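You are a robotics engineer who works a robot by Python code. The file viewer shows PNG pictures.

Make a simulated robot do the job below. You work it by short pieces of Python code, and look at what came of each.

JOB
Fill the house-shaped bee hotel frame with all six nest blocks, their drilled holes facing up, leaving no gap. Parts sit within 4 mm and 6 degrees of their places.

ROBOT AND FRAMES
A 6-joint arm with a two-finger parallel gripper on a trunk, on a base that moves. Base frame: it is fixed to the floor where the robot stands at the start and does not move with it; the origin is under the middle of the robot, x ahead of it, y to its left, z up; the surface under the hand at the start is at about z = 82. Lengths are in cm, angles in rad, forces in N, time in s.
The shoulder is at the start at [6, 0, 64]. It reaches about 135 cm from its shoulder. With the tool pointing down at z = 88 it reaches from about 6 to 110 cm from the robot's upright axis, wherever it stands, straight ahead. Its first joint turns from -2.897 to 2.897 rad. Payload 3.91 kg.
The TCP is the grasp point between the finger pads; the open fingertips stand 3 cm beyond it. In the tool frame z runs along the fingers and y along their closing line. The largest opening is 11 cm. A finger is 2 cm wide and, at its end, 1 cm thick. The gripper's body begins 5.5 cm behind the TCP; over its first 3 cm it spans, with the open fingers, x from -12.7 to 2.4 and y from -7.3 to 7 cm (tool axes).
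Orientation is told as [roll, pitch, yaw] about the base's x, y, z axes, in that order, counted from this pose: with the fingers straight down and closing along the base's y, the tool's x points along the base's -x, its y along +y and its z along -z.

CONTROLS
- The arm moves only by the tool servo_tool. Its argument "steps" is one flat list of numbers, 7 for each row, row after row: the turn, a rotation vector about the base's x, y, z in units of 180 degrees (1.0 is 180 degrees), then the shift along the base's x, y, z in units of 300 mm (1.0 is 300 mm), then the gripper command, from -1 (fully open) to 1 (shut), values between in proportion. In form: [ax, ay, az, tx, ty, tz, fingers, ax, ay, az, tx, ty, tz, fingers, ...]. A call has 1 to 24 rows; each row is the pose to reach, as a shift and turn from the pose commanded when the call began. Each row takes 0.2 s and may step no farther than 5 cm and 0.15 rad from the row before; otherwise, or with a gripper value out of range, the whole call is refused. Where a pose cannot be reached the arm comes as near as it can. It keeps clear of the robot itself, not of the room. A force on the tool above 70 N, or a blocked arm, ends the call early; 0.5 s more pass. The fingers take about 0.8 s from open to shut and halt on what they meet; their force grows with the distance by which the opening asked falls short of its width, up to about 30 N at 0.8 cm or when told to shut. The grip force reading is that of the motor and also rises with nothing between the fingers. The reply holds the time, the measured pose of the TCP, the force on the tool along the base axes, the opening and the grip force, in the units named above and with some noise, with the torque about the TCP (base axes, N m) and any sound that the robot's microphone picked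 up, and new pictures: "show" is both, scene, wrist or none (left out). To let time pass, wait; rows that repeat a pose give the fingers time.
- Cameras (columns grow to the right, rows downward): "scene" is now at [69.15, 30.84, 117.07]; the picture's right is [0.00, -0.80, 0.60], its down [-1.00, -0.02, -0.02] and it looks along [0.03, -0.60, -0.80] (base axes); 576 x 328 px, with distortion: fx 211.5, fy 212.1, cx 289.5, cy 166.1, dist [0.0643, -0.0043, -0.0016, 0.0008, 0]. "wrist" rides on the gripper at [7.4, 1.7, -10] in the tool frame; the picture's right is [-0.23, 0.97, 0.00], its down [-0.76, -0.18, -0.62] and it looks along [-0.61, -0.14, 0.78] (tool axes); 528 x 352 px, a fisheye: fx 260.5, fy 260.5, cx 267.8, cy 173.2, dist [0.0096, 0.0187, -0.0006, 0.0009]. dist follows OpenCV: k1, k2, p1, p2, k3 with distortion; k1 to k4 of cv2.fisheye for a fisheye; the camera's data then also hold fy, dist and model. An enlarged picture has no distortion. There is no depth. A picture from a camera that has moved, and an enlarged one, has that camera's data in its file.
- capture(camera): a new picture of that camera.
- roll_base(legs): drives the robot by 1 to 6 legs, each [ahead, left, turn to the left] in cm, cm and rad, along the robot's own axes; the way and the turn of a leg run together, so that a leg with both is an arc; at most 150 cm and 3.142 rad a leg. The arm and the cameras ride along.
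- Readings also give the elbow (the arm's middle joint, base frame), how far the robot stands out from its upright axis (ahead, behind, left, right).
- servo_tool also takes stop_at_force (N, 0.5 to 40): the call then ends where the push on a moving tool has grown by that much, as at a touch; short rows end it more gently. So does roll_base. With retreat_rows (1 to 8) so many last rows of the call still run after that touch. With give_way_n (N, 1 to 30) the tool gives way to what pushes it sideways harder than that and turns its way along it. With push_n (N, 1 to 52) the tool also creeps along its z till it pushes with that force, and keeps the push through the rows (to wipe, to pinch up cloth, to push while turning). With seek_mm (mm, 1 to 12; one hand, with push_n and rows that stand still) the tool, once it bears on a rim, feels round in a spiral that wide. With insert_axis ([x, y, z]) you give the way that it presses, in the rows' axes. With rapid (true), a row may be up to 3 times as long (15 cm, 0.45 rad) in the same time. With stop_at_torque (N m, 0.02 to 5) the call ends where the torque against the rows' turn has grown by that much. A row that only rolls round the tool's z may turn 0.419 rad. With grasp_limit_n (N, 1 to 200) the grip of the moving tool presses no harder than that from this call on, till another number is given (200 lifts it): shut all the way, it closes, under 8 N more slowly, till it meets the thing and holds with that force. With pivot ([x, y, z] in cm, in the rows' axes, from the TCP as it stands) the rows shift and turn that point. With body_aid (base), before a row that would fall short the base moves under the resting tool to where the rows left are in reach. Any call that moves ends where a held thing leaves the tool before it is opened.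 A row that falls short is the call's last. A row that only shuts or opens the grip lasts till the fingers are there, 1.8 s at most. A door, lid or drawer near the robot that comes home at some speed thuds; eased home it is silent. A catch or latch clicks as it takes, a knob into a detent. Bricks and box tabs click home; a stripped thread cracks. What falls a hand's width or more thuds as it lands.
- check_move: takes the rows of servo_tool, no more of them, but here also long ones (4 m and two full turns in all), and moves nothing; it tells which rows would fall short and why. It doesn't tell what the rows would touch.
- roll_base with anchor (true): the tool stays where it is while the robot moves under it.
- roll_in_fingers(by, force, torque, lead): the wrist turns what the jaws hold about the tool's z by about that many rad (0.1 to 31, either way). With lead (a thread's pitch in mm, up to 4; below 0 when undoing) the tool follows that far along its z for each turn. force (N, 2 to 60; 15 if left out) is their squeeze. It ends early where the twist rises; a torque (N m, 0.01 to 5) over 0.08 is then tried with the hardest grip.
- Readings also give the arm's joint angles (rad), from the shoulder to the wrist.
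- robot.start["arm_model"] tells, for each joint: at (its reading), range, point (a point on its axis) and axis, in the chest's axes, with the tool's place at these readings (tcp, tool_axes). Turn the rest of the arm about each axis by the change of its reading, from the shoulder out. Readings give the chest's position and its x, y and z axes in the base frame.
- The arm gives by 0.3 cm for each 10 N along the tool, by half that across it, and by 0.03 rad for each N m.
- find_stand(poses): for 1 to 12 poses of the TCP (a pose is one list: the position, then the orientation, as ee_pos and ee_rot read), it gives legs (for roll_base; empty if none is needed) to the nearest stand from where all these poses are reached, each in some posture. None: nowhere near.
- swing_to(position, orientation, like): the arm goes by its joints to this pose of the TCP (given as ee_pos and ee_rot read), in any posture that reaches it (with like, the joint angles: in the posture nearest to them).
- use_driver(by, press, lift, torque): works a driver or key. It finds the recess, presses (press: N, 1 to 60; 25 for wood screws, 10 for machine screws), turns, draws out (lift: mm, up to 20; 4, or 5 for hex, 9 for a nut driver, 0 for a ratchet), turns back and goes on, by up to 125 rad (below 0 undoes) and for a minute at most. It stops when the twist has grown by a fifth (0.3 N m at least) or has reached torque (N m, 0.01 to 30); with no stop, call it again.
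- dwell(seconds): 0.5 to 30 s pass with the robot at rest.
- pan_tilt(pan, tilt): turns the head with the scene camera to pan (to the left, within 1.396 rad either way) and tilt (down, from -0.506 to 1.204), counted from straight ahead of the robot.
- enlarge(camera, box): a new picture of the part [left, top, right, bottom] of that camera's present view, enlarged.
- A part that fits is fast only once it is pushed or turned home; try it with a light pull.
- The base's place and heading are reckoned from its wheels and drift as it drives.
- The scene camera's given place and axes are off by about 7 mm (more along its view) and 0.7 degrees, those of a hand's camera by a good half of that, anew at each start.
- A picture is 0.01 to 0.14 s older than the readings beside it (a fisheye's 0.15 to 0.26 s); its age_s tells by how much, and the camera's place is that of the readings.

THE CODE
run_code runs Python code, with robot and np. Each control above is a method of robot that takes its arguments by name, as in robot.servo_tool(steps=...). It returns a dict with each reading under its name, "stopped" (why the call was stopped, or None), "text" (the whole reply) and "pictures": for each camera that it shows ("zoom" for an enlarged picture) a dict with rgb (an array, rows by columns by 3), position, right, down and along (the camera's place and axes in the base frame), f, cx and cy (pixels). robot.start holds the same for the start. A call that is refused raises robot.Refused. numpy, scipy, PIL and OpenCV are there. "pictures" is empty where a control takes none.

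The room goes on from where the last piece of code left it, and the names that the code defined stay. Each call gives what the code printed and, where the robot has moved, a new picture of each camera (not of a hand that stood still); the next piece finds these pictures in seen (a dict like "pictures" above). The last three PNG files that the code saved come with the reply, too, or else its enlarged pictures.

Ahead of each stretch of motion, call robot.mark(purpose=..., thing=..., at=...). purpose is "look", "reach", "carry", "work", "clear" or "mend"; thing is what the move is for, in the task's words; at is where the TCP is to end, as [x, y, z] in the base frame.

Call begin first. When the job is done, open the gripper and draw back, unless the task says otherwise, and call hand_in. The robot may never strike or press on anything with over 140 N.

Request:
begin()

```text
The code runs in /workdir/runs/start0.
clock: 0.0
ee_pos: [57.87, 36.65, 111.85]
ee_rot: [0.001, 0.0, 0.0]
wrist_force: [0.5, -0.4, -0.5]
ft_torque: [0.01, 0.04, -0.03]
opening: 11.02
gripper_force: 0.0
joint angles: [-0.616, 0.077, 0.0, 1.398, -0.002, 1.665, 0.616]
elbow: [13.63, 5.22, 122.67]
robot x, y, heading: [-0.21, -0.05, -0.002]
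stands out: [70.8, 30.5, 43.7, 30.5]
chest position: [6.13, 0.01, 63.74]
chest axes: [[1.0, 0.0, -0.0029], [0.0, 1.0, -0.0014], [0.0029, 0.0014, 1.0]]
head pan, tilt: [-0.642, -0.028]
at 0 s; pictures: scene, wrist
```

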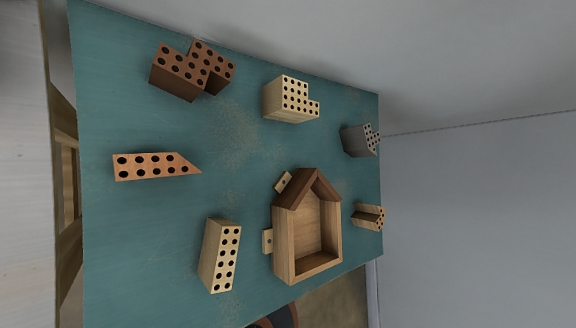

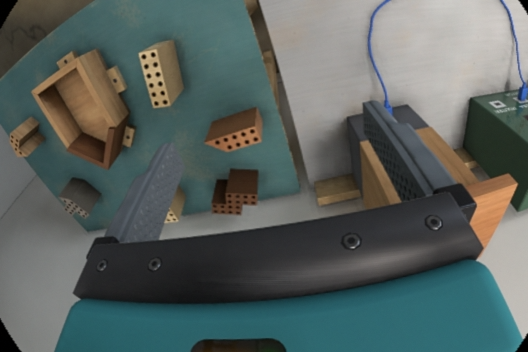

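```python
import json, pprint
s=robot.start
for k,v in s.items():
    if k!='pictures': print(k, v)
for c,p in s['pictures'].items():
    print(c,{k:(v if k!='rgb' else v.shape) for k,v in p.items()})
from PIL import Image
Image.fromarray(s['pictures']['scene']['rgb']).resize((1728,984),Image.LANCZOS).save('s0.png')
Image.fromarray(s['pictures']['wrist']['rgb']).resize((1584,1056),Image.LANCZOS).save('w0.png')
```

```text
stopped None
text clock: 0.0
ee_pos: [57.87, 36.65, 111.85]
ee_rot: [0.001, 0.0, 0.0]
wrist_force: [0.5, -0.4, -0.5]
ft_torque: [0.01, 0.04, -0.03]
opening: 11.02
gripper_force: 0.0
joint angles: [-0.616, 0.077, 0.0, 1.398, -0.002, 1.665, 0.616]
elbow: [13.63, 5.22, 122.67]
robot x, y, heading: [-0.21, -0.05, -0.002]
stands out: [70.8, 30.5, 43.7, 30.5]
chest position: [6.13, 0.01, 63.74]
chest axes: [[1.0, 0.0, -0.0029], [0.0, 1.0, -0.0014], [0.0029, 0.0014, 1.0]]
head pan, tilt: [-0.642, -0.028]
clock 0.0
ee_pos [57.87, 36.65, 111.85]
ee_rot [0.001, 0.0, 0.0]
wrist_force [0.5, -0.4, -0.5]
ft_torque [0.01, 0.04, -0.03]
opening 11.02
gripper_force 0.0
joint angles [-0.616, 0.077, 0.0, 1.398, -0.002, 1.665, 0.616]
elbow [13.63, 5.22, 122.67]
robot x, y, heading [-0.21, -0.05, -0.002]
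stands out [70.8, 30.5, 43.7, 30.5]
chest position [6.13, 0.01, 63.74]
chest axes [[1.0, 0.0, -0.0029], [0.0, 1.0, -0.0014], [0.0029, 0.0014, 1.0]]
head pan, tilt [-0.642, -0.028]
arm_model {'at': [-0.61662, 0.07592, 0.0, 1.39818, -0.00087, 1.66522, 0.61628], 'range': [[-2.86234, 2.86234], [-1.46608, 2.05949], [0.0, 0.0], [0.03491, 2.56563], [-2.86234, 2.86234], [-2.00713, 2.00713], [-3.00197, 3.00197]], 'point': [[-0.14, -0.07, -14.93], [-0.19, -0.09, 0.07], [0.86, 0.67, 17.81], [7.07, 5.09, 58.86], [20.91, 14.91, 65.2], [51.11, 36.32, 68.91], [51.15, 36.33, 61.91]], 'axis': [[0.0029, 0.0014, -1.0], [-0.5783, 0.8159, -0.0006], [0.0, 0.0, 0.0], [-0.5783, 0.8159, -0.0006], [0.8118, 0.5754, 0.0997], [-0.5782, 0.8159, -0.0015], [0.0053, 0.002, -1.0]], 'slides': [False, False, False, False, False, False, False], 'tcp': [51.22, 36.36, 48.41], 'tool_axes': [[-1.0, -0.0003, -0.0053], [-0.0003, 1.0, 0.002], [0.0053, 0.002, -1.0]]}
scene {'position': array([ 69.15,  30.84, 117.07]), 'right': array([ 5.000e-04, -8.003e-01,  5.995e-01]), 'down': array([-0.9996, -0.0166, -0.0212]), 'along': array([ 0.0269, -0.5993, -0.8001]), 'f': 211.5, 'cx': 289.5, 'cy': 166.1, 'fy': 212.1, 'dist': array([ 0.0643, -0.0043, -0.0016,  0.0008,  0.    ]), 'model': 'radial', 'age_s': 0.044, 'rgb': (328, 576, 3)}
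wrist {'position': array([ 50.57,  38.57, 121.9 ]), 'right': array([ 2.259e-01,  9.741e-01, -8.000e-04]), 'down': array([ 0.7629, -0.1765,  0.622 ]), 'along': array([ 0.6057, -0.1412, -0.7831]), 'f': 260.5, 'cx': 267.8, 'cy': 173.2, 'fy': 260.5, 'dist': array([ 0.0096,  0.0187, -0.0006,  0.0009]), 'model': 'fisheye', 'age_s': 0.206, 'rgb': (352, 528, 3)}
at 0 s; pictures: s0.png, w0.png
```

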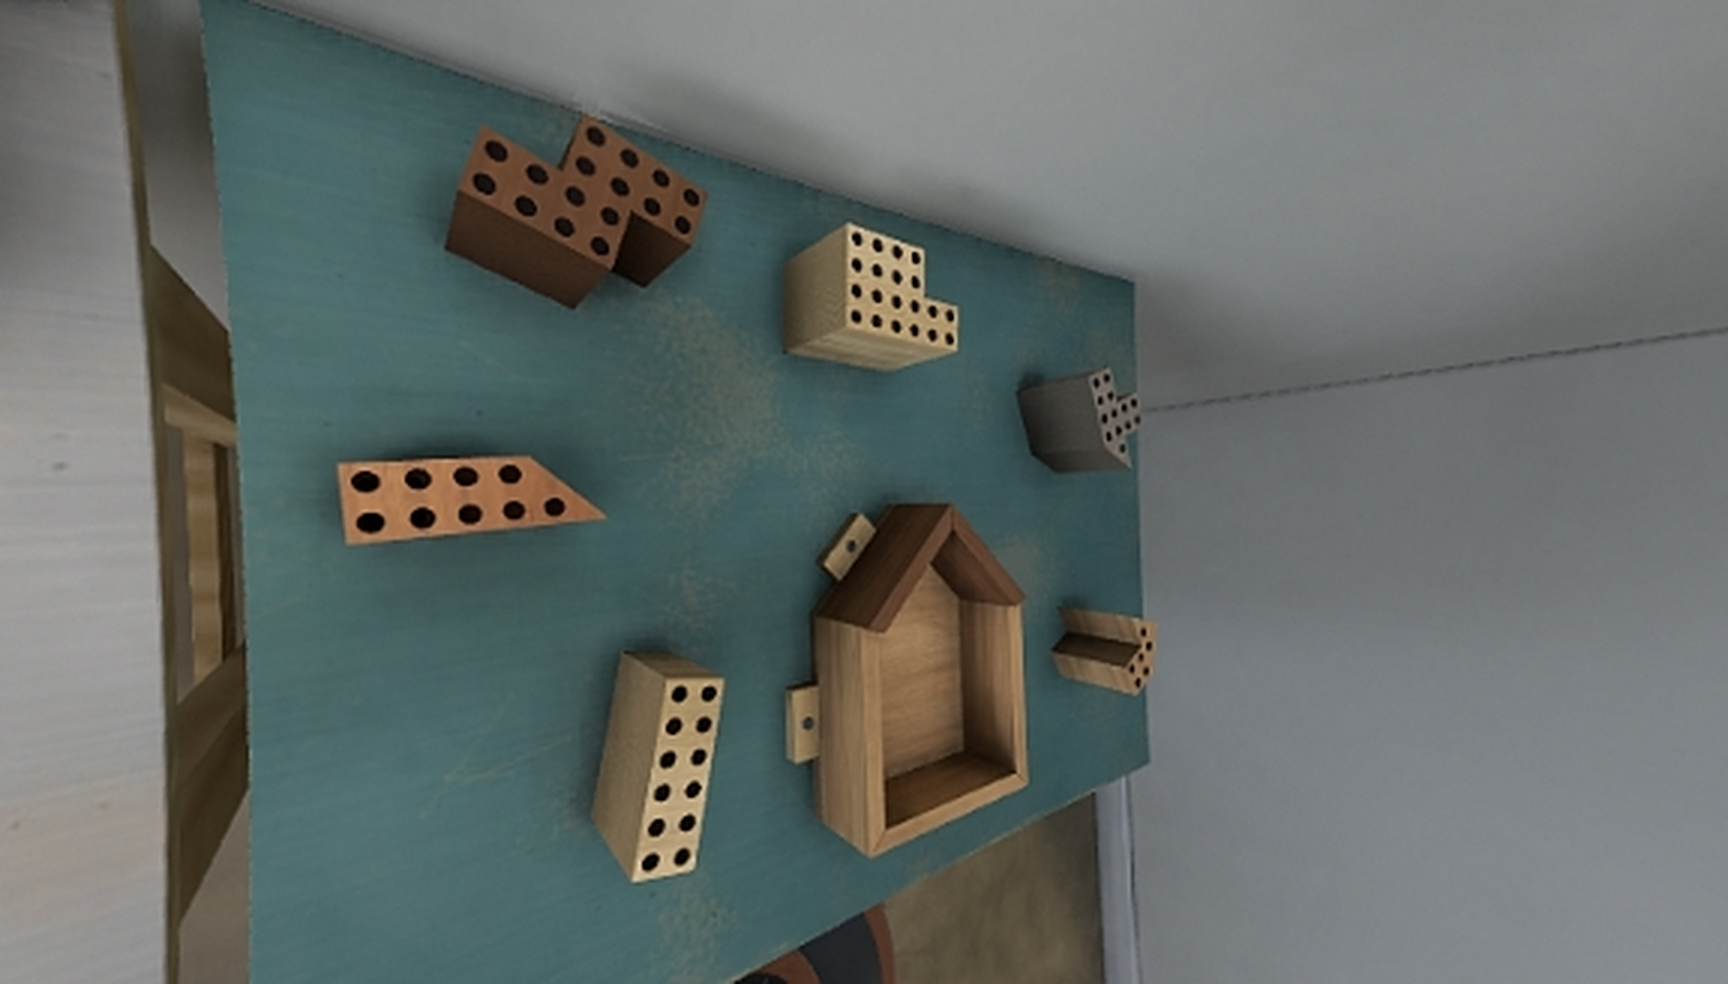

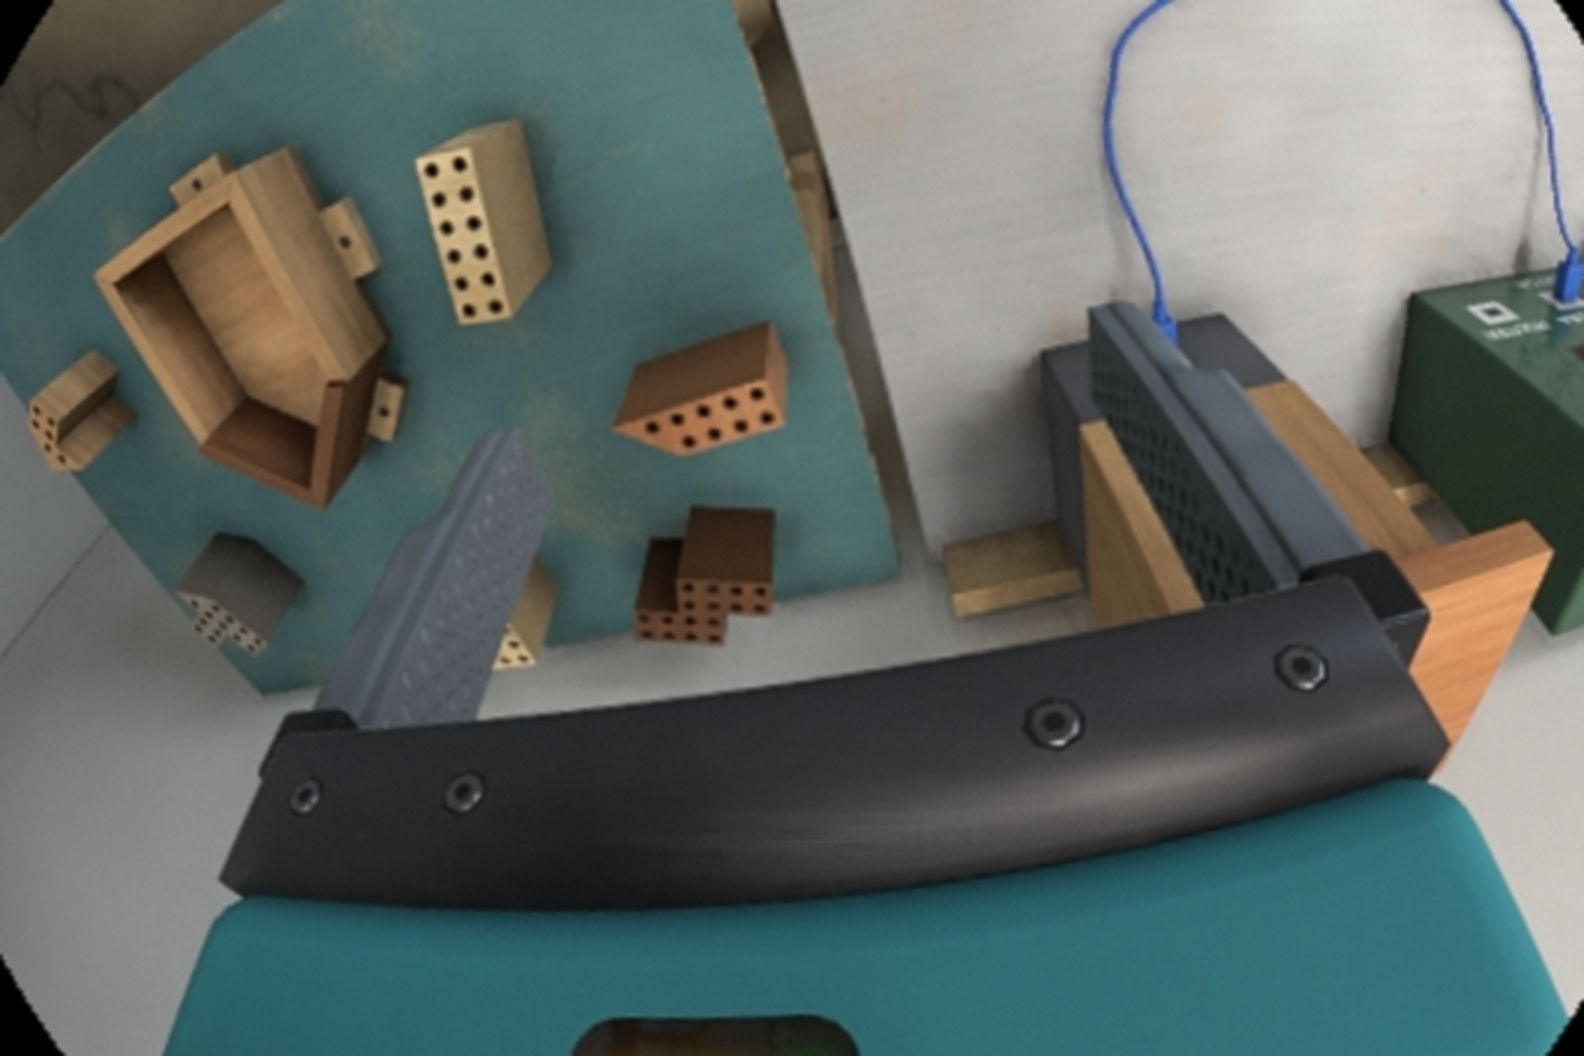

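```python
import cv2, pickle
from PIL import Image, ImageDraw
Z={}
def zoom(name,cam,box,save=True):
    r=robot.enlarge(camera=cam,box=box)
    p=r['pictures']['zoom']; Z[name]=p
    if save: Image.fromarray(p['rgb']).save(name+'.png')
    return p
p=zoom('s_frame','scene',[250,155,360,295])
print({k:(v if k!='rgb' else v.shape) for k,v in p.items()})
p=zoom('s_grey','scene',[330,110,394,170])
print({k:(v if k!='rgb' else v.shape) for k,v in p.items()})
p=zoom('s_small','scene',[340,190,400,240])
print({k:(v if k!='rgb' else v.shape) for k,v in p.items()})
```

```text
{'position': array([ 69.15,  30.84, 117.07]), 'right': array([ 5.000e-04, -8.003e-01,  5.995e-01]), 'down': array([-0.9996, -0.0166, -0.0212]), 'along': array([ 0.0269, -0.5993, -0.8001]), 'f': 503.5, 'cx': 251.7, 'cy': 26.2, 'age_s': 0.044, 'rgb': (326, 576, 3)}
{'position': array([ 69.15,  30.84, 117.07]), 'right': array([ 5.000e-04, -8.003e-01,  5.995e-01]), 'down': array([-0.9996, -0.0166, -0.0212]), 'along': array([ 0.0269, -0.5993, -0.8001]), 'f': 1162.9, 'cx': -105.2, 'cy': 304.7, 'age_s': 0.044, 'rgb': (326, 576, 3)}
{'position': array([ 69.15,  30.84, 117.07]), 'right': array([ 5.000e-04, -8.003e-01,  5.995e-01]), 'down': array([-0.9996, -0.0166, -0.0212]), 'along': array([ 0.0269, -0.5993, -0.8001]), 'f': 1395.4, 'cx': -234.8, 'cy': -155.0, 'age_s': 0.044, 'rgb': (326, 576, 3)}
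at 0 s; pictures: s_frame.png, s_grey.png, s_small.png
```

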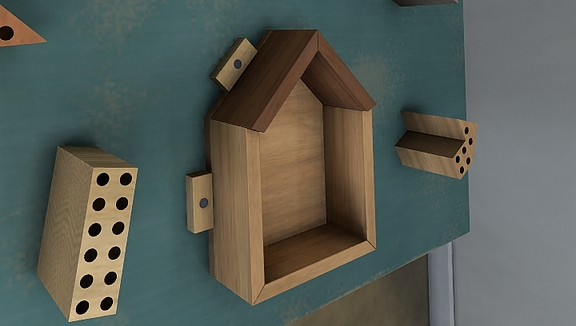

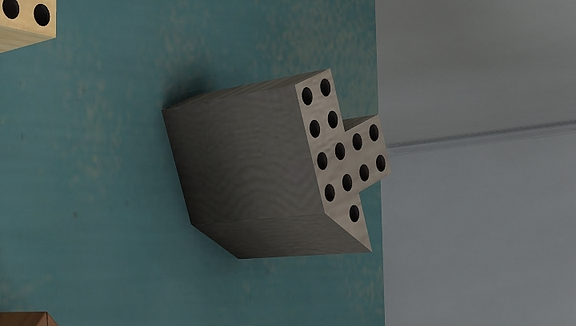

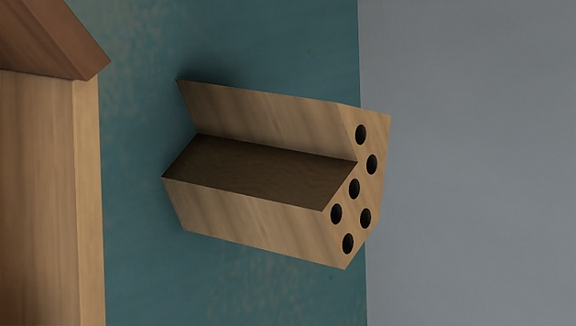

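```python
def up(name,k=3):
    a=Z[name]['rgb']; im=Image.fromarray(a).resize((a.shape[1]*k,a.shape[0]*k),Image.BICUBIC); im.save(name+'.png')
p=zoom('s_Z','scene',[130,30,260,104]); 
p=zoom('s_P','scene',[245,70,341,125]);
p=zoom('s_O','scene',[108,138,208,195]);
p=zoom('s_I','scene',[150,212,300,298],False);
p=zoom('s_F','scene',[190,160,420,290],False);
for n in ['s_Z','s_P','s_O']: up(n,2)
```

```text
at 0 s; pictures: s_Z.png, s_P.png, s_O.png
```

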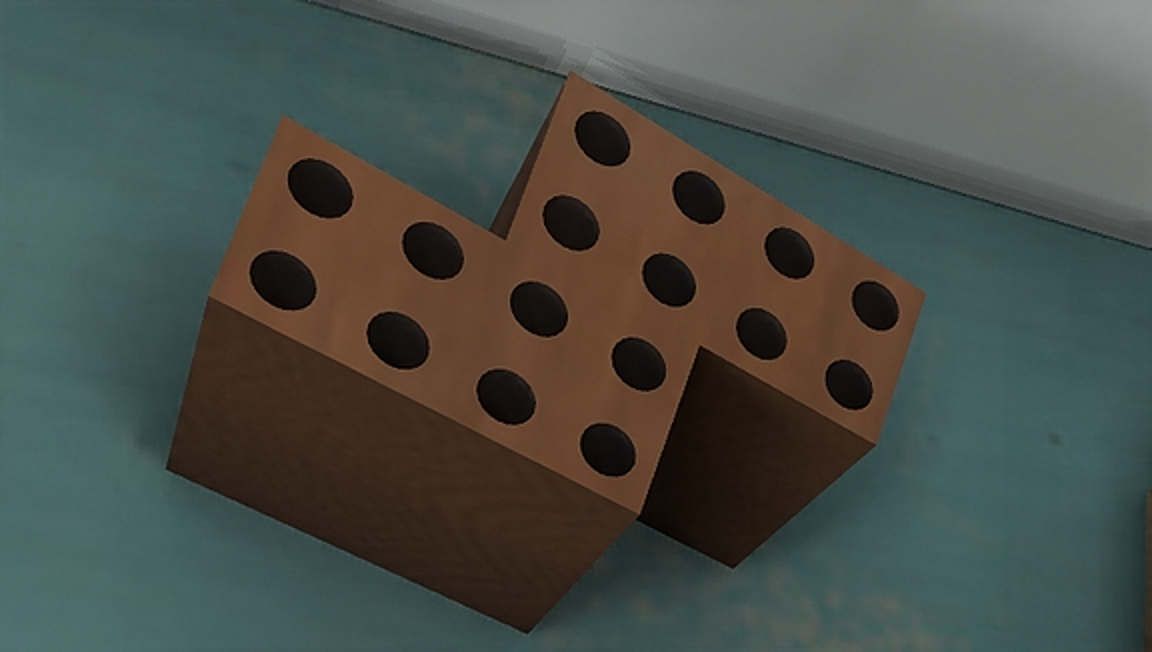

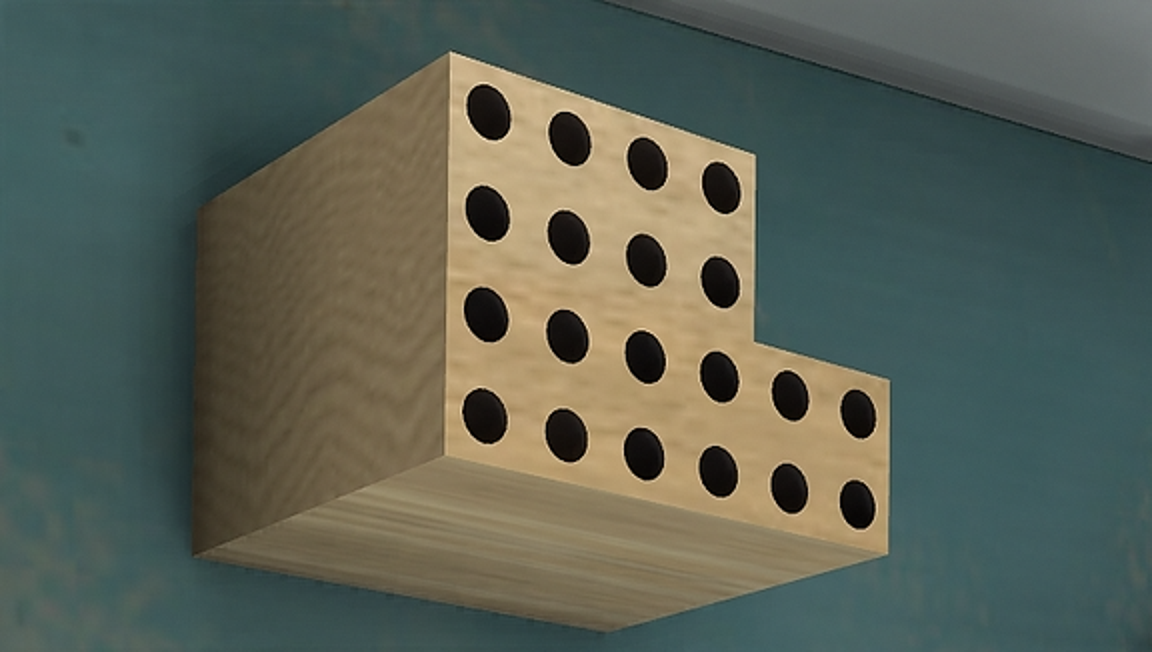

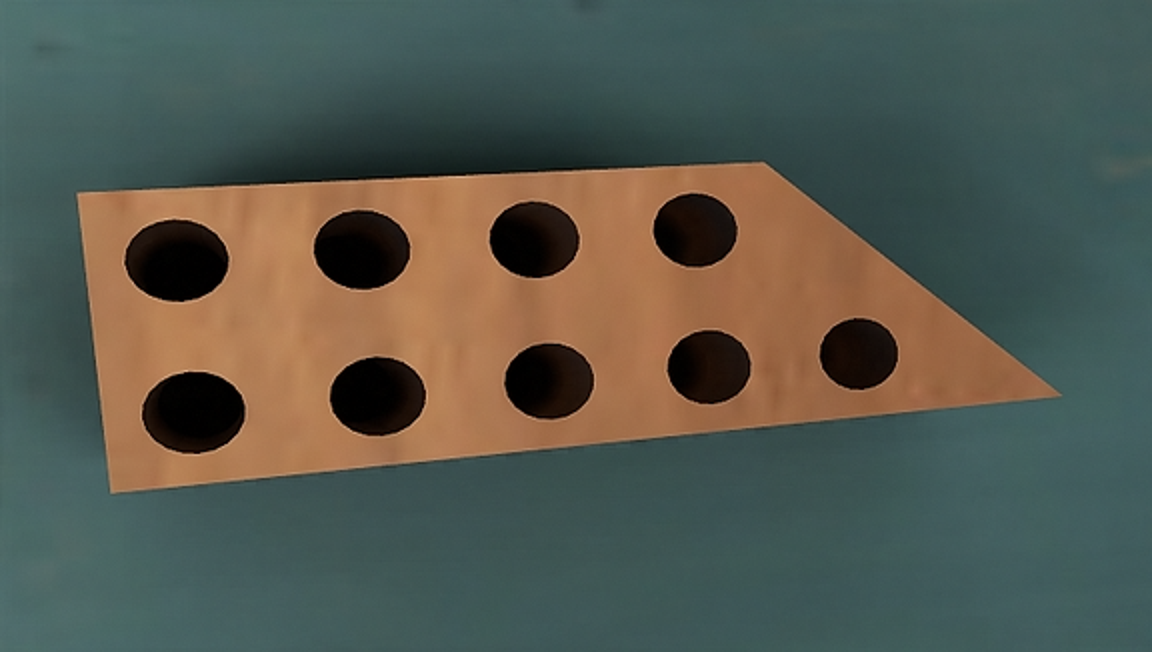

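```python
p=zoom('w_F','wrist',[0,40,195,175]); print({k:(v if k!='rgb' else v.shape) for k,v in p.items()})
p=zoom('w_I','wrist',[110,30,230,115]); 
p=zoom('w_OZ','wrist',[160,100,330,220]); 
for n in ['w_F','w_I','w_OZ']: up(n,2)
```

```text
{'position': array([ 50.57,  38.57, 121.9 ]), 'right': array([ 2.259e-01,  9.741e-01, -8.000e-04]), 'down': array([ 0.7629, -0.1765,  0.622 ]), 'along': array([ 0.6057, -0.1412, -0.7831]), 'f': 354.6, 'cx': 629.4, 'cy': 418.6, 'age_s': 0.206, 'rgb': (528, 528, 3)}
at 0 s; pictures: w_F.png, w_I.png, w_OZ.png
```

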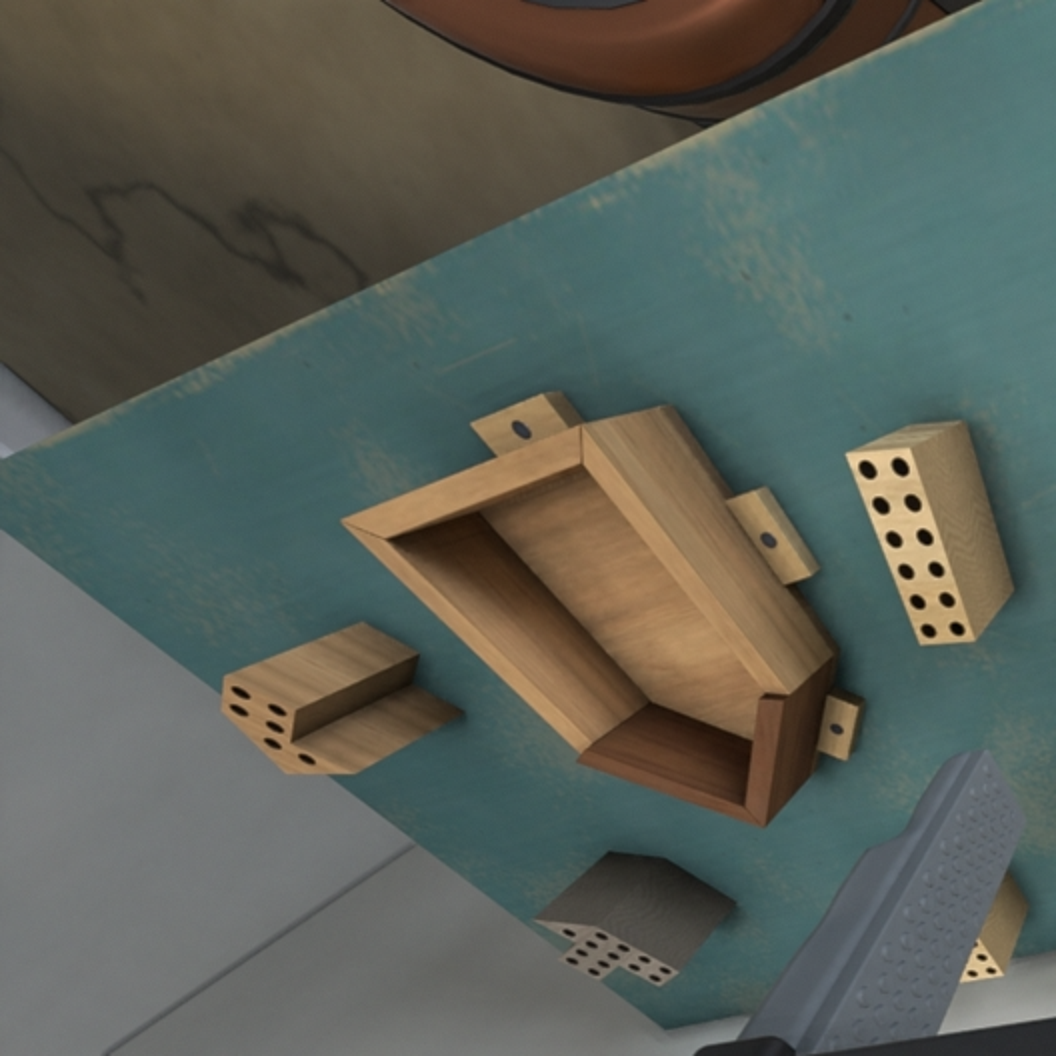

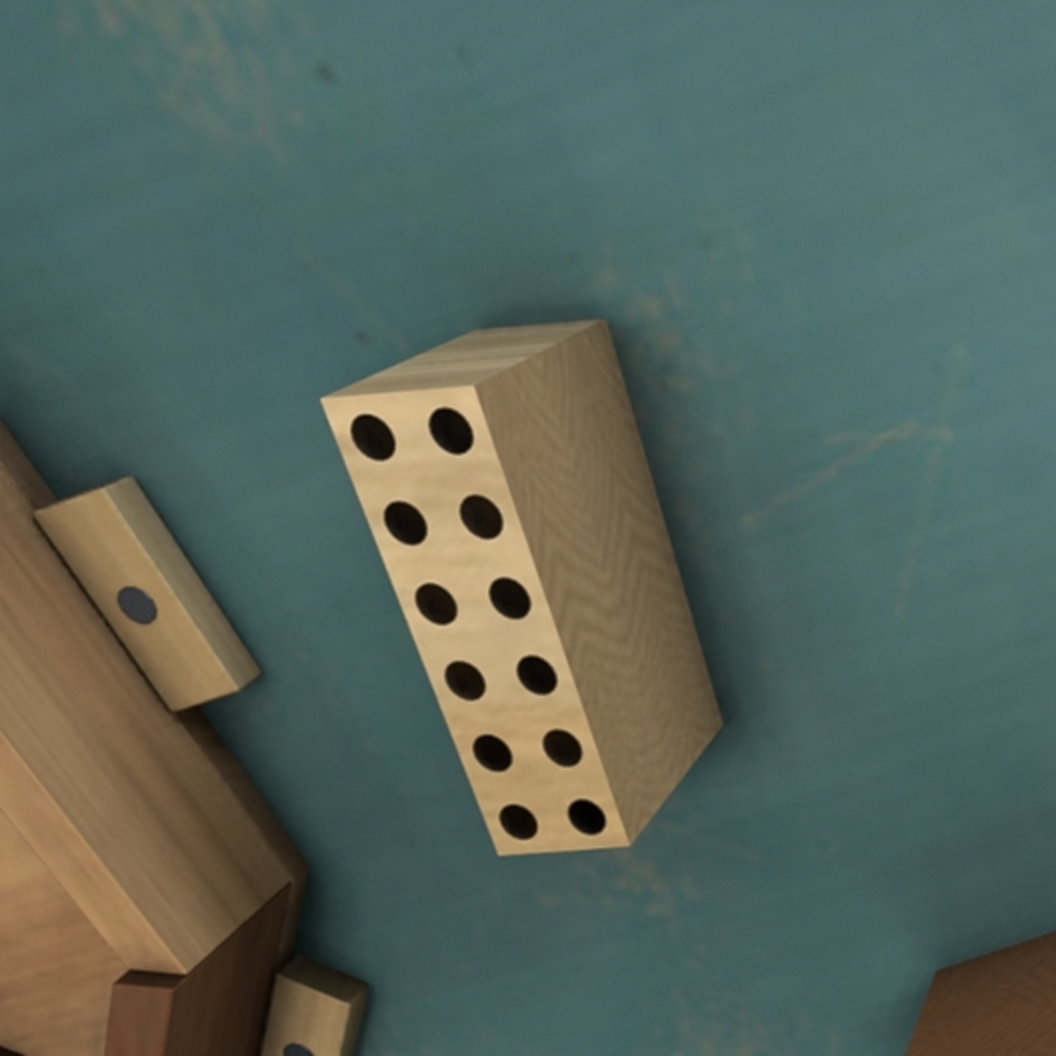

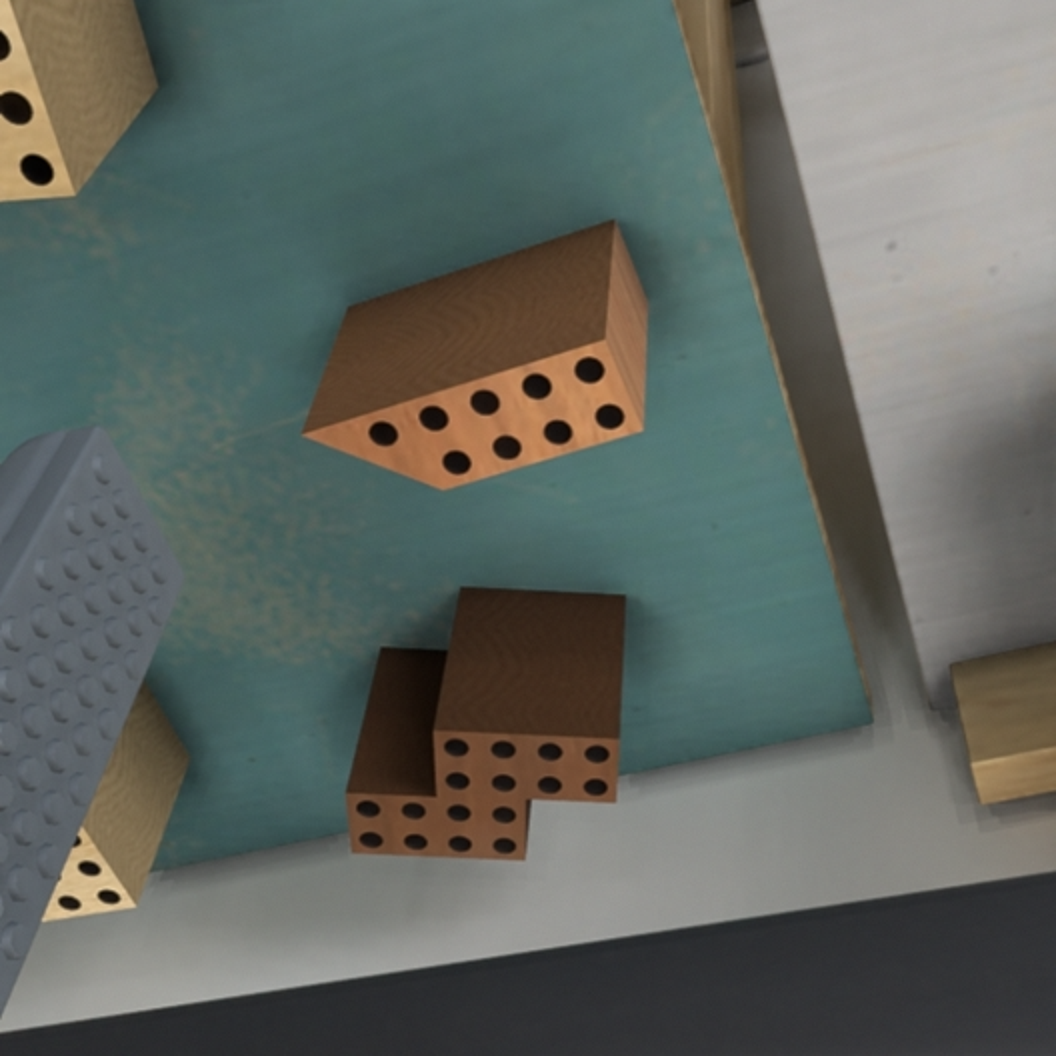

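```python
np.set_printoptions(precision=2,suppress=True,linewidth=160)
def ray(p,u,v):
    x=(u-p['cx'])/p['f']; y=(v-p['cy'])/p.get('fy',p['f'])
    if 'dist' in p:
        K=np.array([[p['f'],0,p['cx']],[0,p['fy'],p['cy']],[0,0,1.]])
        pt=np.array([[[u,v]]],float)
        if p['model']=='fisheye': x,y=cv2.fisheye.undistortPoints(pt,K,np.array(p['dist'],float))[0,0]
        else: x,y=cv2.undistortPoints(pt,K,np.array(p['dist'],float))[0,0]
    d=x*np.array(p['right'])+y*np.array(p['down'])+np.array(p['along'])
    return np.array(p['position'],float),d/np.linalg.norm(d)
def rk(n,u,v,k=2): return ray(Z[n],(u+.5)/k-.5,(v+.5)/k-.5)
def tri(rs):
    A=np.zeros((3,3));b=np.zeros(3)
    for o,d in rs:
        M=np.eye(3)-np.outer(d,d);A+=M;b+=M@o
    X=np.linalg.solve(A,b)
    return X,max(np.linalg.norm(np.cross(X-o,d)) for o,d in rs)
def onz(r,z):
    o,d=r; return o+d*(z-o[2])/d[2]
prs={'OA':((78,193),(644,431)),'OB':((765,162),(444,490)),'OC':((1062,396),(303,435)),'OD':((111,493),(605,341))}
for k,(a,b) in prs.items(): print(k,*tri([rk('s_O',*a),rk('w_OZ',*b)]))
prs={'a':((284,116),(615,802)),'b':((506,239),(529,799)),'c':((571,71),(525,859)),'d':((925,294),(352,852)),'e':((875,445),(347,793)),'f':((699,346),(437,796)),'g':((638,515),(435,729)),'h':((209,296),(619,737)),"h'":((166,468),(626,596)),"g'":((528,633),(461,588)),"e'":((734,568),(381,647))}
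for k,(a,b) in prs.items(): print(k,*tri([rk('s_Z',*a),rk('w_OZ',*b)]))
up('s_F',3); up('s_I',2)
```

```text
OA [71.16 32.35 86.84] 0.43102053255476147
OB [71.75 26.48 86.97] 0.4274358731949484
OC [69.16 23.37 87.1 ] 0.4272684634078368
OD [68.27 32.04 86.92] 0.4170868606227178
a [85.17 27.92 86.44] 0.3938700592843434
b [84.23 25.14 86.63] 0.47400382042082273
c [87.2  24.16 86.45] 0.41426179683692066
d [85.11 18.71 86.99] 0.42651502594274243
e [82.28 19.62 87.13] 0.43846692202809684
f [83.28 22.34 86.85] 0.42392153946130723
g [80.4  23.25 86.86] 0.4350202806695512
h [82.33 28.79 86.44] 0.39838066740509226
h' [82.36 28.78 79.02] 0.407004142508005
g' [80.53 23.17 79.32] 0.430774895944717
e' [82.54 19.41 79.28] 0.4349418845058195
at 0 s; pictures: s_F.png, s_I.png
```

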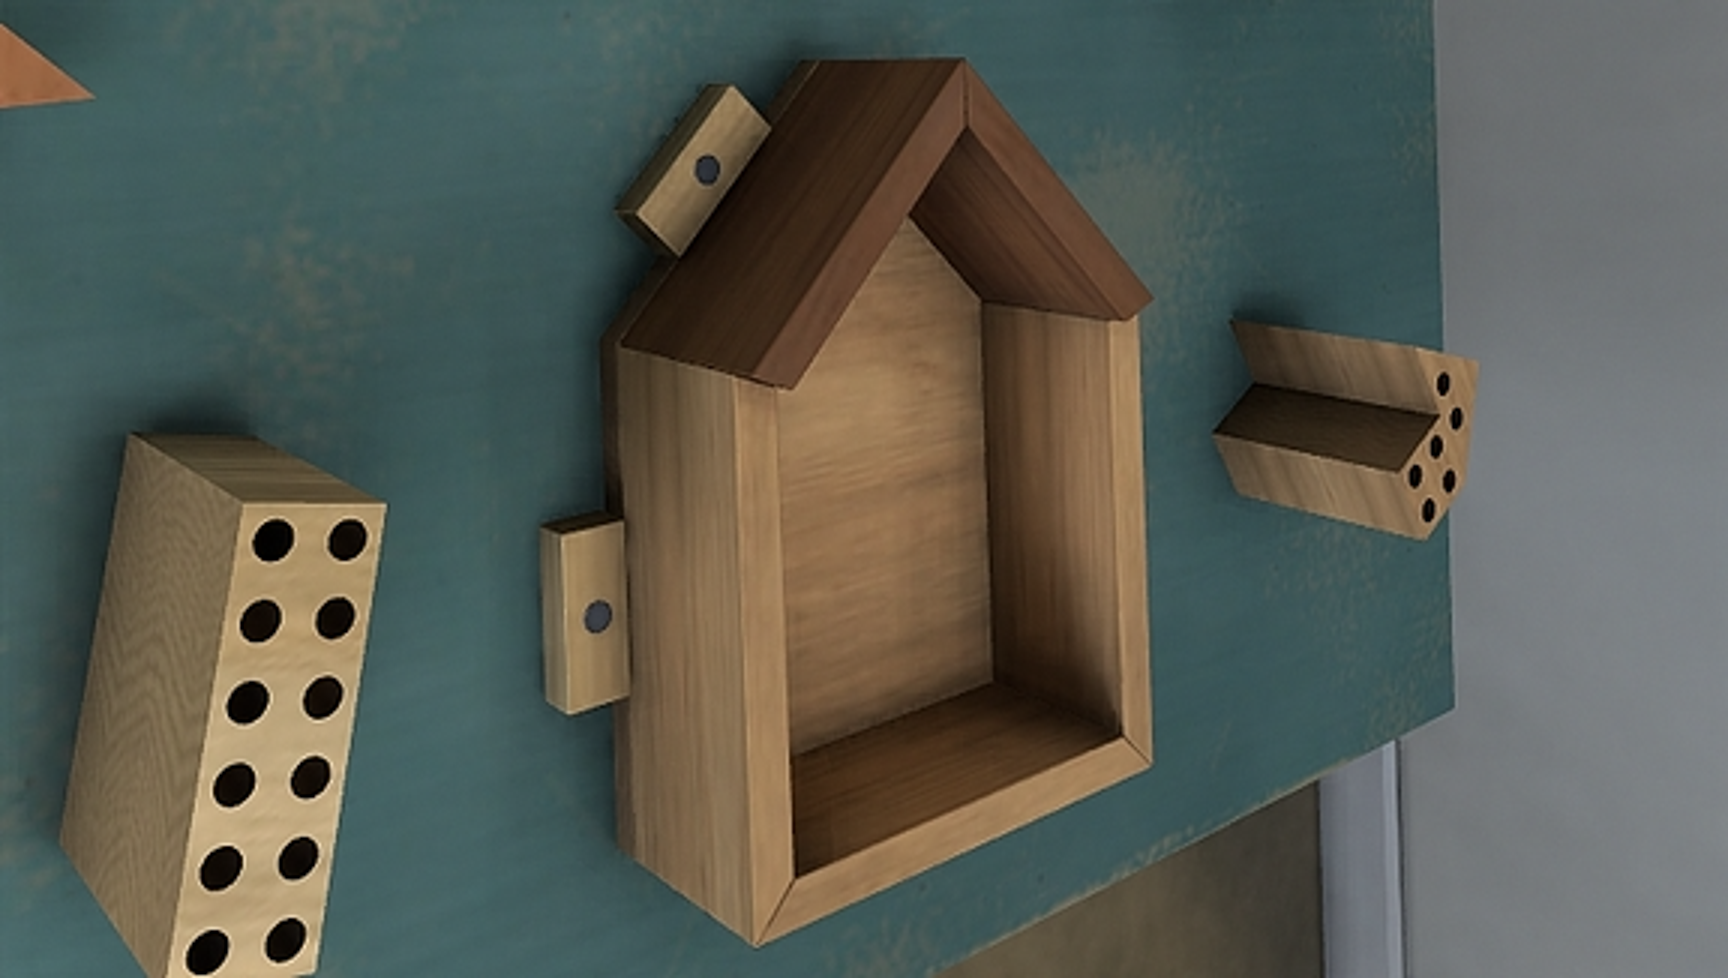

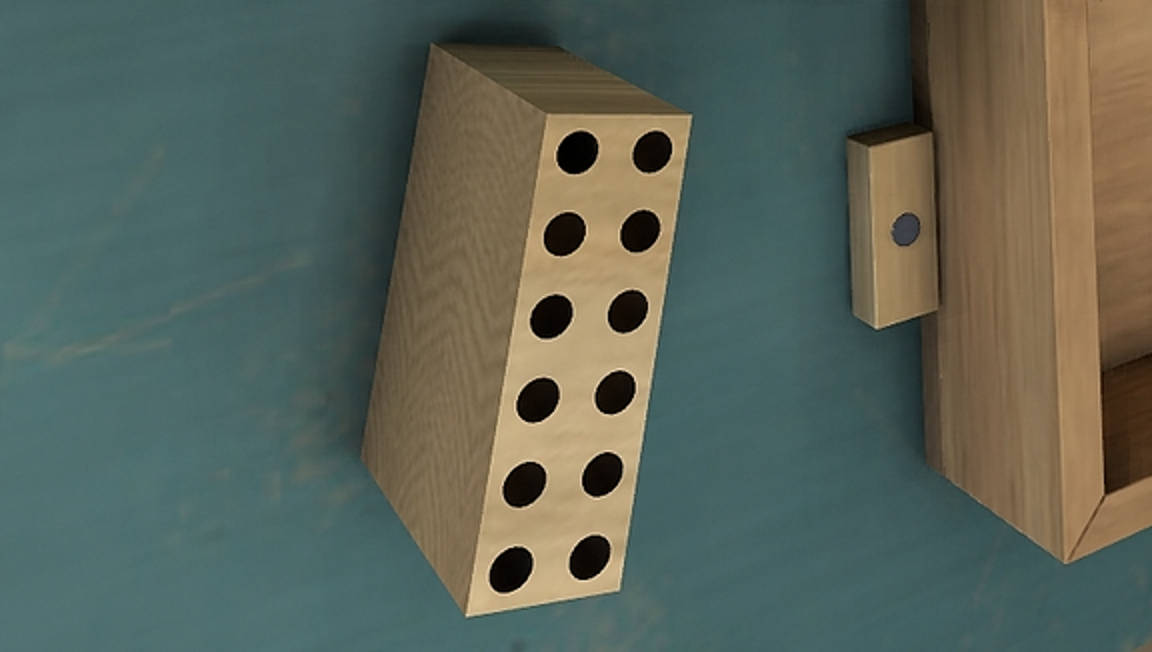

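```python
from scipy.optimize import least_squares
from scipy.spatial.transform import Rotation as Rot
obs=[] # name, class, [(cam,ray)]
def add(n,cl,*o): obs.append((n,cl,[(k[0],rk(k,u,v,s)) for k,u,v,s in o]))
for k,(a,b) in {'OA':((78,193),(644,431)),'OB':((765,162),(444,490)),'OC':((1062,396),(303,435)),'OD':((111,493),(605,341))}.items(): add(k,'top',('s_O',*a,2),('w_OZ',*b,2))
for k,(a,b) in prs.items(): add('Z'+k,'bot' if "'" in k else 'top',('s_Z',*a,2),('w_OZ',*b,2))
for k,(a,b) in {'Ia':((547,114),(627,846)),'Ib':((691,114),(499,855)),'Ic':((621,591),(320,399)),'Id':((467,617),(476,386)),"Ia'":((431,43),(723,722)),"Id'":((361,456),(605,320))}.items(): add(k,'bot' if "'" in k else 'top',('s_I',*a,2),('w_I',*b,2))
for k,cl,a,b in [('Fo1','rim',(756,946),(582,426)),('Fi1','rim',(795,877),(582,464)),('Fo2','rim',(1152,764),(341,522)),('Fi2','rim',(1123,735),(386,540)),('Ff2','fl',(994,680),(479,511)),('Ff3','fl',(982,299),(650,702)),('Fo4','roof',(965,58),(765,827)),('Fi4','roof',(967,128),(746,806)),('Fo3','roof',(1153,298),(577,762)),('sc1','sc',(597,616),(768,540)),('sc2','sc',(707,170),(836,729))]: add(k,cl,('s_F',*a,3),('w_F',*b,2))
for k,a,b in [('Ga',(295,84),(679,971)),('Gg',(372,251),(533,920)),("Ga'",(162,109),(737,903)),("Gh'",(191,224),(666,858)),("Gg'",(238,259),(610,852))]: add(k,'bot' if "'" in k else 'top',('s_grey',*a,1),('w_F',*b,2))
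for k,a,b in [('Sf',(358,161),(292,741)),('Se',(323,211),(295,711)),('Sd',(345,269),(224,677)),("Sa'",(176,79),(466,713)),("Sf'",(197,133),(413,686)),("Se'",(161,177),(419,655)),("Sd'",(182,229),(363,622))]: add(k,'bot' if "'" in k else 'top',('s_small',*a,1),('w_F',*b,2))
cls=['top','bot','rim','fl','roof','sc']; names=[o[0] for o in obs]
def corr(c,r,x):
    o,d=r; i=0 if c=='s' else 6
    return o+x[i:i+3], Rot.from_rotvec(x[i+3:i+6]).apply(d)
def res(x):
    R=[];zs=dict(zip(cls,x[12:18]));P=x[18:].reshape(-1,2)
    for j,(n,cl,o) in enumerate(obs):
        if "'" in n and n[:-1] in names: xy=P[names.index(n[:-1])]; R+=list(P[j]-xy)
        else: xy=P[j]
        X=np.r_[xy,zs[cl]]
        for c,r in o:
            oo,d=corr(c,r,x); v=X-oo; R+=list(np.cross(v/np.linalg.norm(v),d)/0.001)
    R+=list(x[0:3]/.5)+list(x[3:6]/.008)+list(x[6:9]/.3)+list(x[9:12]/.005)
    return np.array(R)
x0=np.r_[np.zeros(12),86.8,79.2,85,80,85.5,80,np.ravel([tri([r for c,r in o[2]])[0][:2] for o in obs])]
sol=least_squares(res,x0,loss='soft_l1'); x=sol.x; X0=x.copy()
print(x[:3],np.degrees(x[3:6]),x[6:9],np.degrees(x[9:12]),dict(zip(cls,x[12:18].round(2))),np.sqrt(np.mean(sol.fun**2)))
for n,p in zip(names,x[18:].reshape(-1,2)): print(n,p)
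zt=x[12]
def pl(n,pts,k,z): return np.array([onz(corr(n[0],rk(n,u,v,k),X0),z)[:2] for u,v in pts])
out={'G':pl('s_grey',[(295,84),(330,68),(345,131),(379,115),(389,173),(359,194),(372,251),(325,213)],1,zt),
'S':pl('s_small',[(337,103),(391,116),(380,211),(345,269),(323,211),(358,161)],1,zt),
'P':pl('s_P',[(451,52),(756,155),(754,341),(890,379),(888,554),(444,455)],2,zt),
'Z':pl('s_Z',[(284,116),(506,239),(571,71),(925,294),(875,445),(699,346),(638,515),(209,296)],2,zt),
'O':pl('s_O',[(78,193),(765,162),(1062,396),(111,493)],2,zt),
'I':pl('s_I',[(547,114),(691,114),(621,591),(467,617)],2,zt),
'Ffloor':pl('s_F',[(994,680),(982,299),(909,214)],3,x[15]),
'Frim':pl('s_F',[(795,877),(1123,735),(1110,320),(778,390)],3,x[14])}
for k,v in out.items():
    e=np.roll(v,-1,0)-v
    print(k,v.round(2).tolist(),'\n   len',np.linalg.norm(e,axis=1),'ang',np.degrees(np.arctan2(e[:,1],e[:,0])))
```

```text
[0.19 0.68 0.12] [ 0.19  0.62 -0.02] [-0.07 -0.17 -0.04] [ 0.02 -0.15 -0.04] {'top': np.float64(87.67), 'bot': np.float64(80.4), 'rim': np.float64(86.43), 'fl': np.float64(81.22), 'roof': np.float64(86.99), 'sc': np.float64(81.5)} 0.39698588532917617
OA [70.84 32.7 ]
OB [71.44 26.95]
OC [68.92 23.86]
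OD [68.03 32.4 ]
Za [84.21 28.46]
Zb [83.42 25.71]
Zc [86.16 24.84]
Zd [84.5  19.35]
Ze [81.82 20.16]
Zf [82.63 22.95]
Zg [79.86 23.81]
Zh [81.51 29.29]
Zh' [81.51 29.29]
Zg' [79.86 23.81]
Ze' [81.82 20.16]
Ia [61.45 21.14]
Ib [61.03 18.35]
Ic [52.43 19.65]
Id [52.9  22.48]
Ia' [61.45 21.14]
Id' [52.9  22.48]
Fo1 [48.93  8.39]
Fi1 [50.19  7.21]
Fo2 [49.68 -5.85]
Fi2 [50.81 -4.58]
Ff2 [50.79 -4.65]
Ff3 [62.56 -4.14]
Fo4 [69.88  2.29]
Fi4 [68.12  2.24]
Fo3 [63.18 -5.14]
sc1 [55.58  9.78]
sc2 [66.86  6.46]
Ga [ 79.73 -11.65]
Gg [ 72.87 -17.48]
Ga' [ 79.73 -11.65]
Gh' [ 74.38 -13.78]
Gg' [ 72.87 -17.48]
Sf [ 58.3  -18.85]
Se [ 56.75 -16.49]
Sd [ 54.35 -17.91]
Sa' [ 60.72 -17.39]
Sf' [ 58.3  -18.85]
Se' [ 56.75 -16.49]
Sd' [ 54.35 -17.91]
G [[79.76, -11.64], [80.8, -14.22], [78.14, -15.37], [79.17, -18.11], [76.57, -18.94], [75.41, -16.48], [72.89, -17.53], [74.39, -13.84]] 
   len [2.78 2.9  2.92 2.73 2.72 2.74 3.98 5.81] ang [ -68.01 -156.53  -69.44 -162.24  115.11 -157.47   67.82   22.28]
S [[60.68, -17.46], [59.81, -21.27], [56.2, -20.46], [54.35, -17.99], [56.75, -16.51], [58.33, -18.9]] 
   len [3.91 3.7  3.08 2.82 2.86 2.76] ang [-102.84  167.34  126.82   31.66  -56.51   31.49]
P [[85.39, 11.17], [85.35, 5.43], [82.45, 5.45], [82.43, 2.53], [79.59, 2.56], [79.65, 11.24]] 
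   len [5.75 2.9  2.92 2.84 8.69 5.74] ang [-90.39 179.58 -90.38 179.43  89.6   -0.69]
Z [[84.21, 28.47], [83.41, 25.69], [86.17, 24.84], [84.51, 19.36], [81.81, 20.18], [82.63, 22.96], [79.85, 23.81], [81.51, 29.29]] 
   len [2.9  2.88 5.73 2.81 2.9  2.91 5.73 2.82] ang [-105.96  -17.01 -106.86  163.18   73.58  162.93   73.1   -16.93]
O [[70.83, 32.7], [71.44, 26.94], [68.91, 23.84], [68.02, 32.41]] 
   len [5.79 4.   8.61 2.83] ang [ -83.98 -129.2    95.97    5.86]
I [[61.47, 21.15], [61.05, 18.36], [52.43, 19.65], [52.88, 22.46]] 
   len [2.82 8.72 2.85 8.69] ang [-98.57 171.51  80.86  -8.68]
Ffloor [[50.77, -4.69], [62.57, -4.1], [65.33, -1.06]] 
   len [11.82  4.1  15.  ] ang [   2.84   47.85 -166.  ]
Frim [[50.2, 7.22], [50.81, -4.58], [62.58, -3.98], [61.9, 7.83]] 
   len [11.82 11.79 11.83 11.71] ang [ -87.05    2.91   93.3  -177.02]
at 0 s; pictures: none, as the robot has not moved
```

```python
from matplotlib.path import Path as MP
```

```text
Traceback (most recent call last):
  File "code7", line 2, in <module>
    from matplotlib.path import Path as MP
ModuleNotFoundError: No module named 'matplotlib'
at 0 s; pictures: none, as the robot has not moved
```

```python
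def R2(a): return np.array([[np.cos(a),-np.sin(a)],[np.sin(a),np.cos(a)]])
def inside(poly,pts):
    c=np.array(poly,np.float32).reshape(-1,1,2)
    return np.array([cv2.pointPolygonTest(c,(float(p[0]),float(p[1])),False)>0 for p in pts])
CELL=2.92
shapes={};pose0={}
for k in 'GSPZOI':
    v=out[k]; e=np.roll(v,-1,0)-v; L=np.linalg.norm(e,axis=1); an=np.arctan2(e[:,1],e[:,0])
    ref={'G':7,'S':3,'P':4,'Z':2,'O':2,'I':1}[k]
    g=(v-v[ref])@R2(an[ref])/CELL
    shapes[k]=np.round(g); pose0[k]=(v[ref],an[ref]); print(k,shapes[k].astype(int).tolist(),np.abs(g-np.round(g)).max().round(2),np.degrees(an[ref]).round(1))
house=np.array([(0,0),(4,0),(4,4),(2,6),(0,4)],float)
pts=np.array([(i+a,j+b) for i in range(-3,8) for j in range(-3,10) for a,b in[(.5,.2),(.8,.5),(.5,.8),(.2,.5)]])
H=frozenset(np.where(inside(house,pts))[0])
pls={}
for k,sh in shapes.items():
    pls[k]={}
    for r in range(4):
        q=np.round(sh@R2(r*np.pi/2).T)
        for i in range(5):
            for j in range(7):
                pq=q+[i,j]
                if pq.min()<0 or pq[:,0].max()>4 or pq[:,1].max()>6: continue
                c=frozenset(np.where(inside(pq,pts))[0])
                if c<=H and c not in pls[k]: pls[k][c]=(r,i,j,pq)
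sols=[]
def rec(ks,used,cur):
    if not ks: sols.append(dict(cur)); return
    for c,v in pls[ks[0]].items():
        if not(c&used): rec(ks[1:],used|c,cur+[(ks[0],v)])
rec('SGOPZI',frozenset(),[])
print(len(sols))
im=Image.new('RGB',(330*max(1,len(sols)),460),'white');d=ImageDraw.Draw(im)
col=dict(G='grey',S='tan',P='wheat',Z='saddlebrown',O='orange',I='khaki')
for n,s_ in enumerate(sols):
    for k,v in s_.items():
        print(n,k,v[:3],v[3].astype(int).tolist())
        d.polygon([(330*n+20+70*a,440-70*b) for a,b in v[3]],fill=col[k],outline='black'); m=v[3].mean(0); d.text((330*n+20+70*m[0],440-70*m[1]),k,fill='black')
im.save('sol.png')
sp=robot.start['pictures']['scene']; wp=robot.start['pictures']['wrist']
for n,(u,v) in dict(farL=(203,0),far1=(260,3),far2=(800,190),farR=(1134,282),nearR=(1150,763),near=(740,980),left=(250,900)).items():
    print(n,onz(corr('s',ray(sp,u/3,v/3),X0),80.4))
print('wallcorner rays',[corr('s',ray(sp,u/3,v/3),X0)[1] for u,v in[(1145,410),(1725,330)]])
print(onz(corr('w',rk('w_OZ',872,720),X0),80.4))
```

```text
G [[2, 0], [2, -1], [1, -1], [1, -2], [0, -2], [0, -1], [-1, -1], [0, 0]] 0.1 22.3
S [[2, -1], [1, -2], [0, -1], [0, 0], [1, 0], [1, -1]] 0.09 31.7
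P [[3, -2], [1, -2], [1, -1], [0, -1], [0, 0], [3, 0]] 0.03 89.6
Z [[-1, -1], [0, -1], [0, 0], [2, 0], [2, -1], [1, -1], [1, -2], [-1, -2]] 0.04 -106.9
O [[3, -1], [1, -1], [0, 0], [3, 0]] 0.05 96.0
I [[0, -1], [0, 0], [3, 0], [3, -1]] 0.03 171.5
1
0 S (2, 3, 4) [[1, 5], [2, 6], [3, 5], [3, 4], [2, 4], [2, 5]]
0 G (3, 4, 4) [[4, 2], [3, 2], [3, 3], [2, 3], [2, 4], [3, 4], [3, 5], [4, 4]]
0 O (3, 1, 5) [[0, 2], [0, 4], [1, 5], [1, 2]]
0 P (2, 3, 0) [[0, 2], [2, 2], [2, 1], [3, 1], [3, 0], [0, 0]]
0 Z (1, 2, 1) [[3, 0], [3, 1], [2, 1], [2, 3], [3, 3], [3, 2], [4, 2], [4, 0]]
0 I (1, 1, 2) [[2, 2], [1, 2], [1, 5], [2, 5]]
farL [88.94 36.65 80.4 ]
far1 [89.65 35.12 80.4 ]
far2 [90.43 10.   80.4 ]
farR [ 92.83 -29.61  80.4 ]
nearR [ 43.35 -32.41  80.4 ]
near [40.89 13.63 80.4 ]
left [53.54 34.98 80.4 ]
wallcorner rays [array([ 0.14, -0.86, -0.5 ]), array([ 0.17, -0.99, -0.04])]
[89.32 36.75 80.4 ]
at 0 s; pictures: sol.png
```

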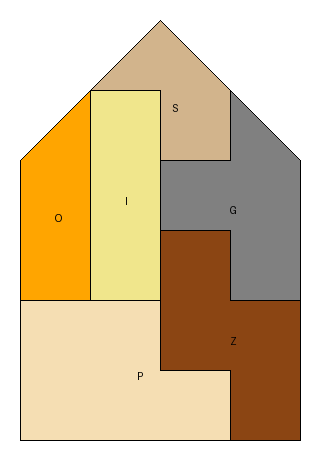

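```python
zoom('s_wall','scene',[370,90,576,208]); zoom('s_base','scene',[300,230,472,328]); zoom('w_wall','wrist',[260,140,360,230]);
for n in ['s_wall','s_base','w_wall']: up(n,2)
```

```text
at 0 s; pictures: s_wall.png, s_base.png, w_wall.png
```

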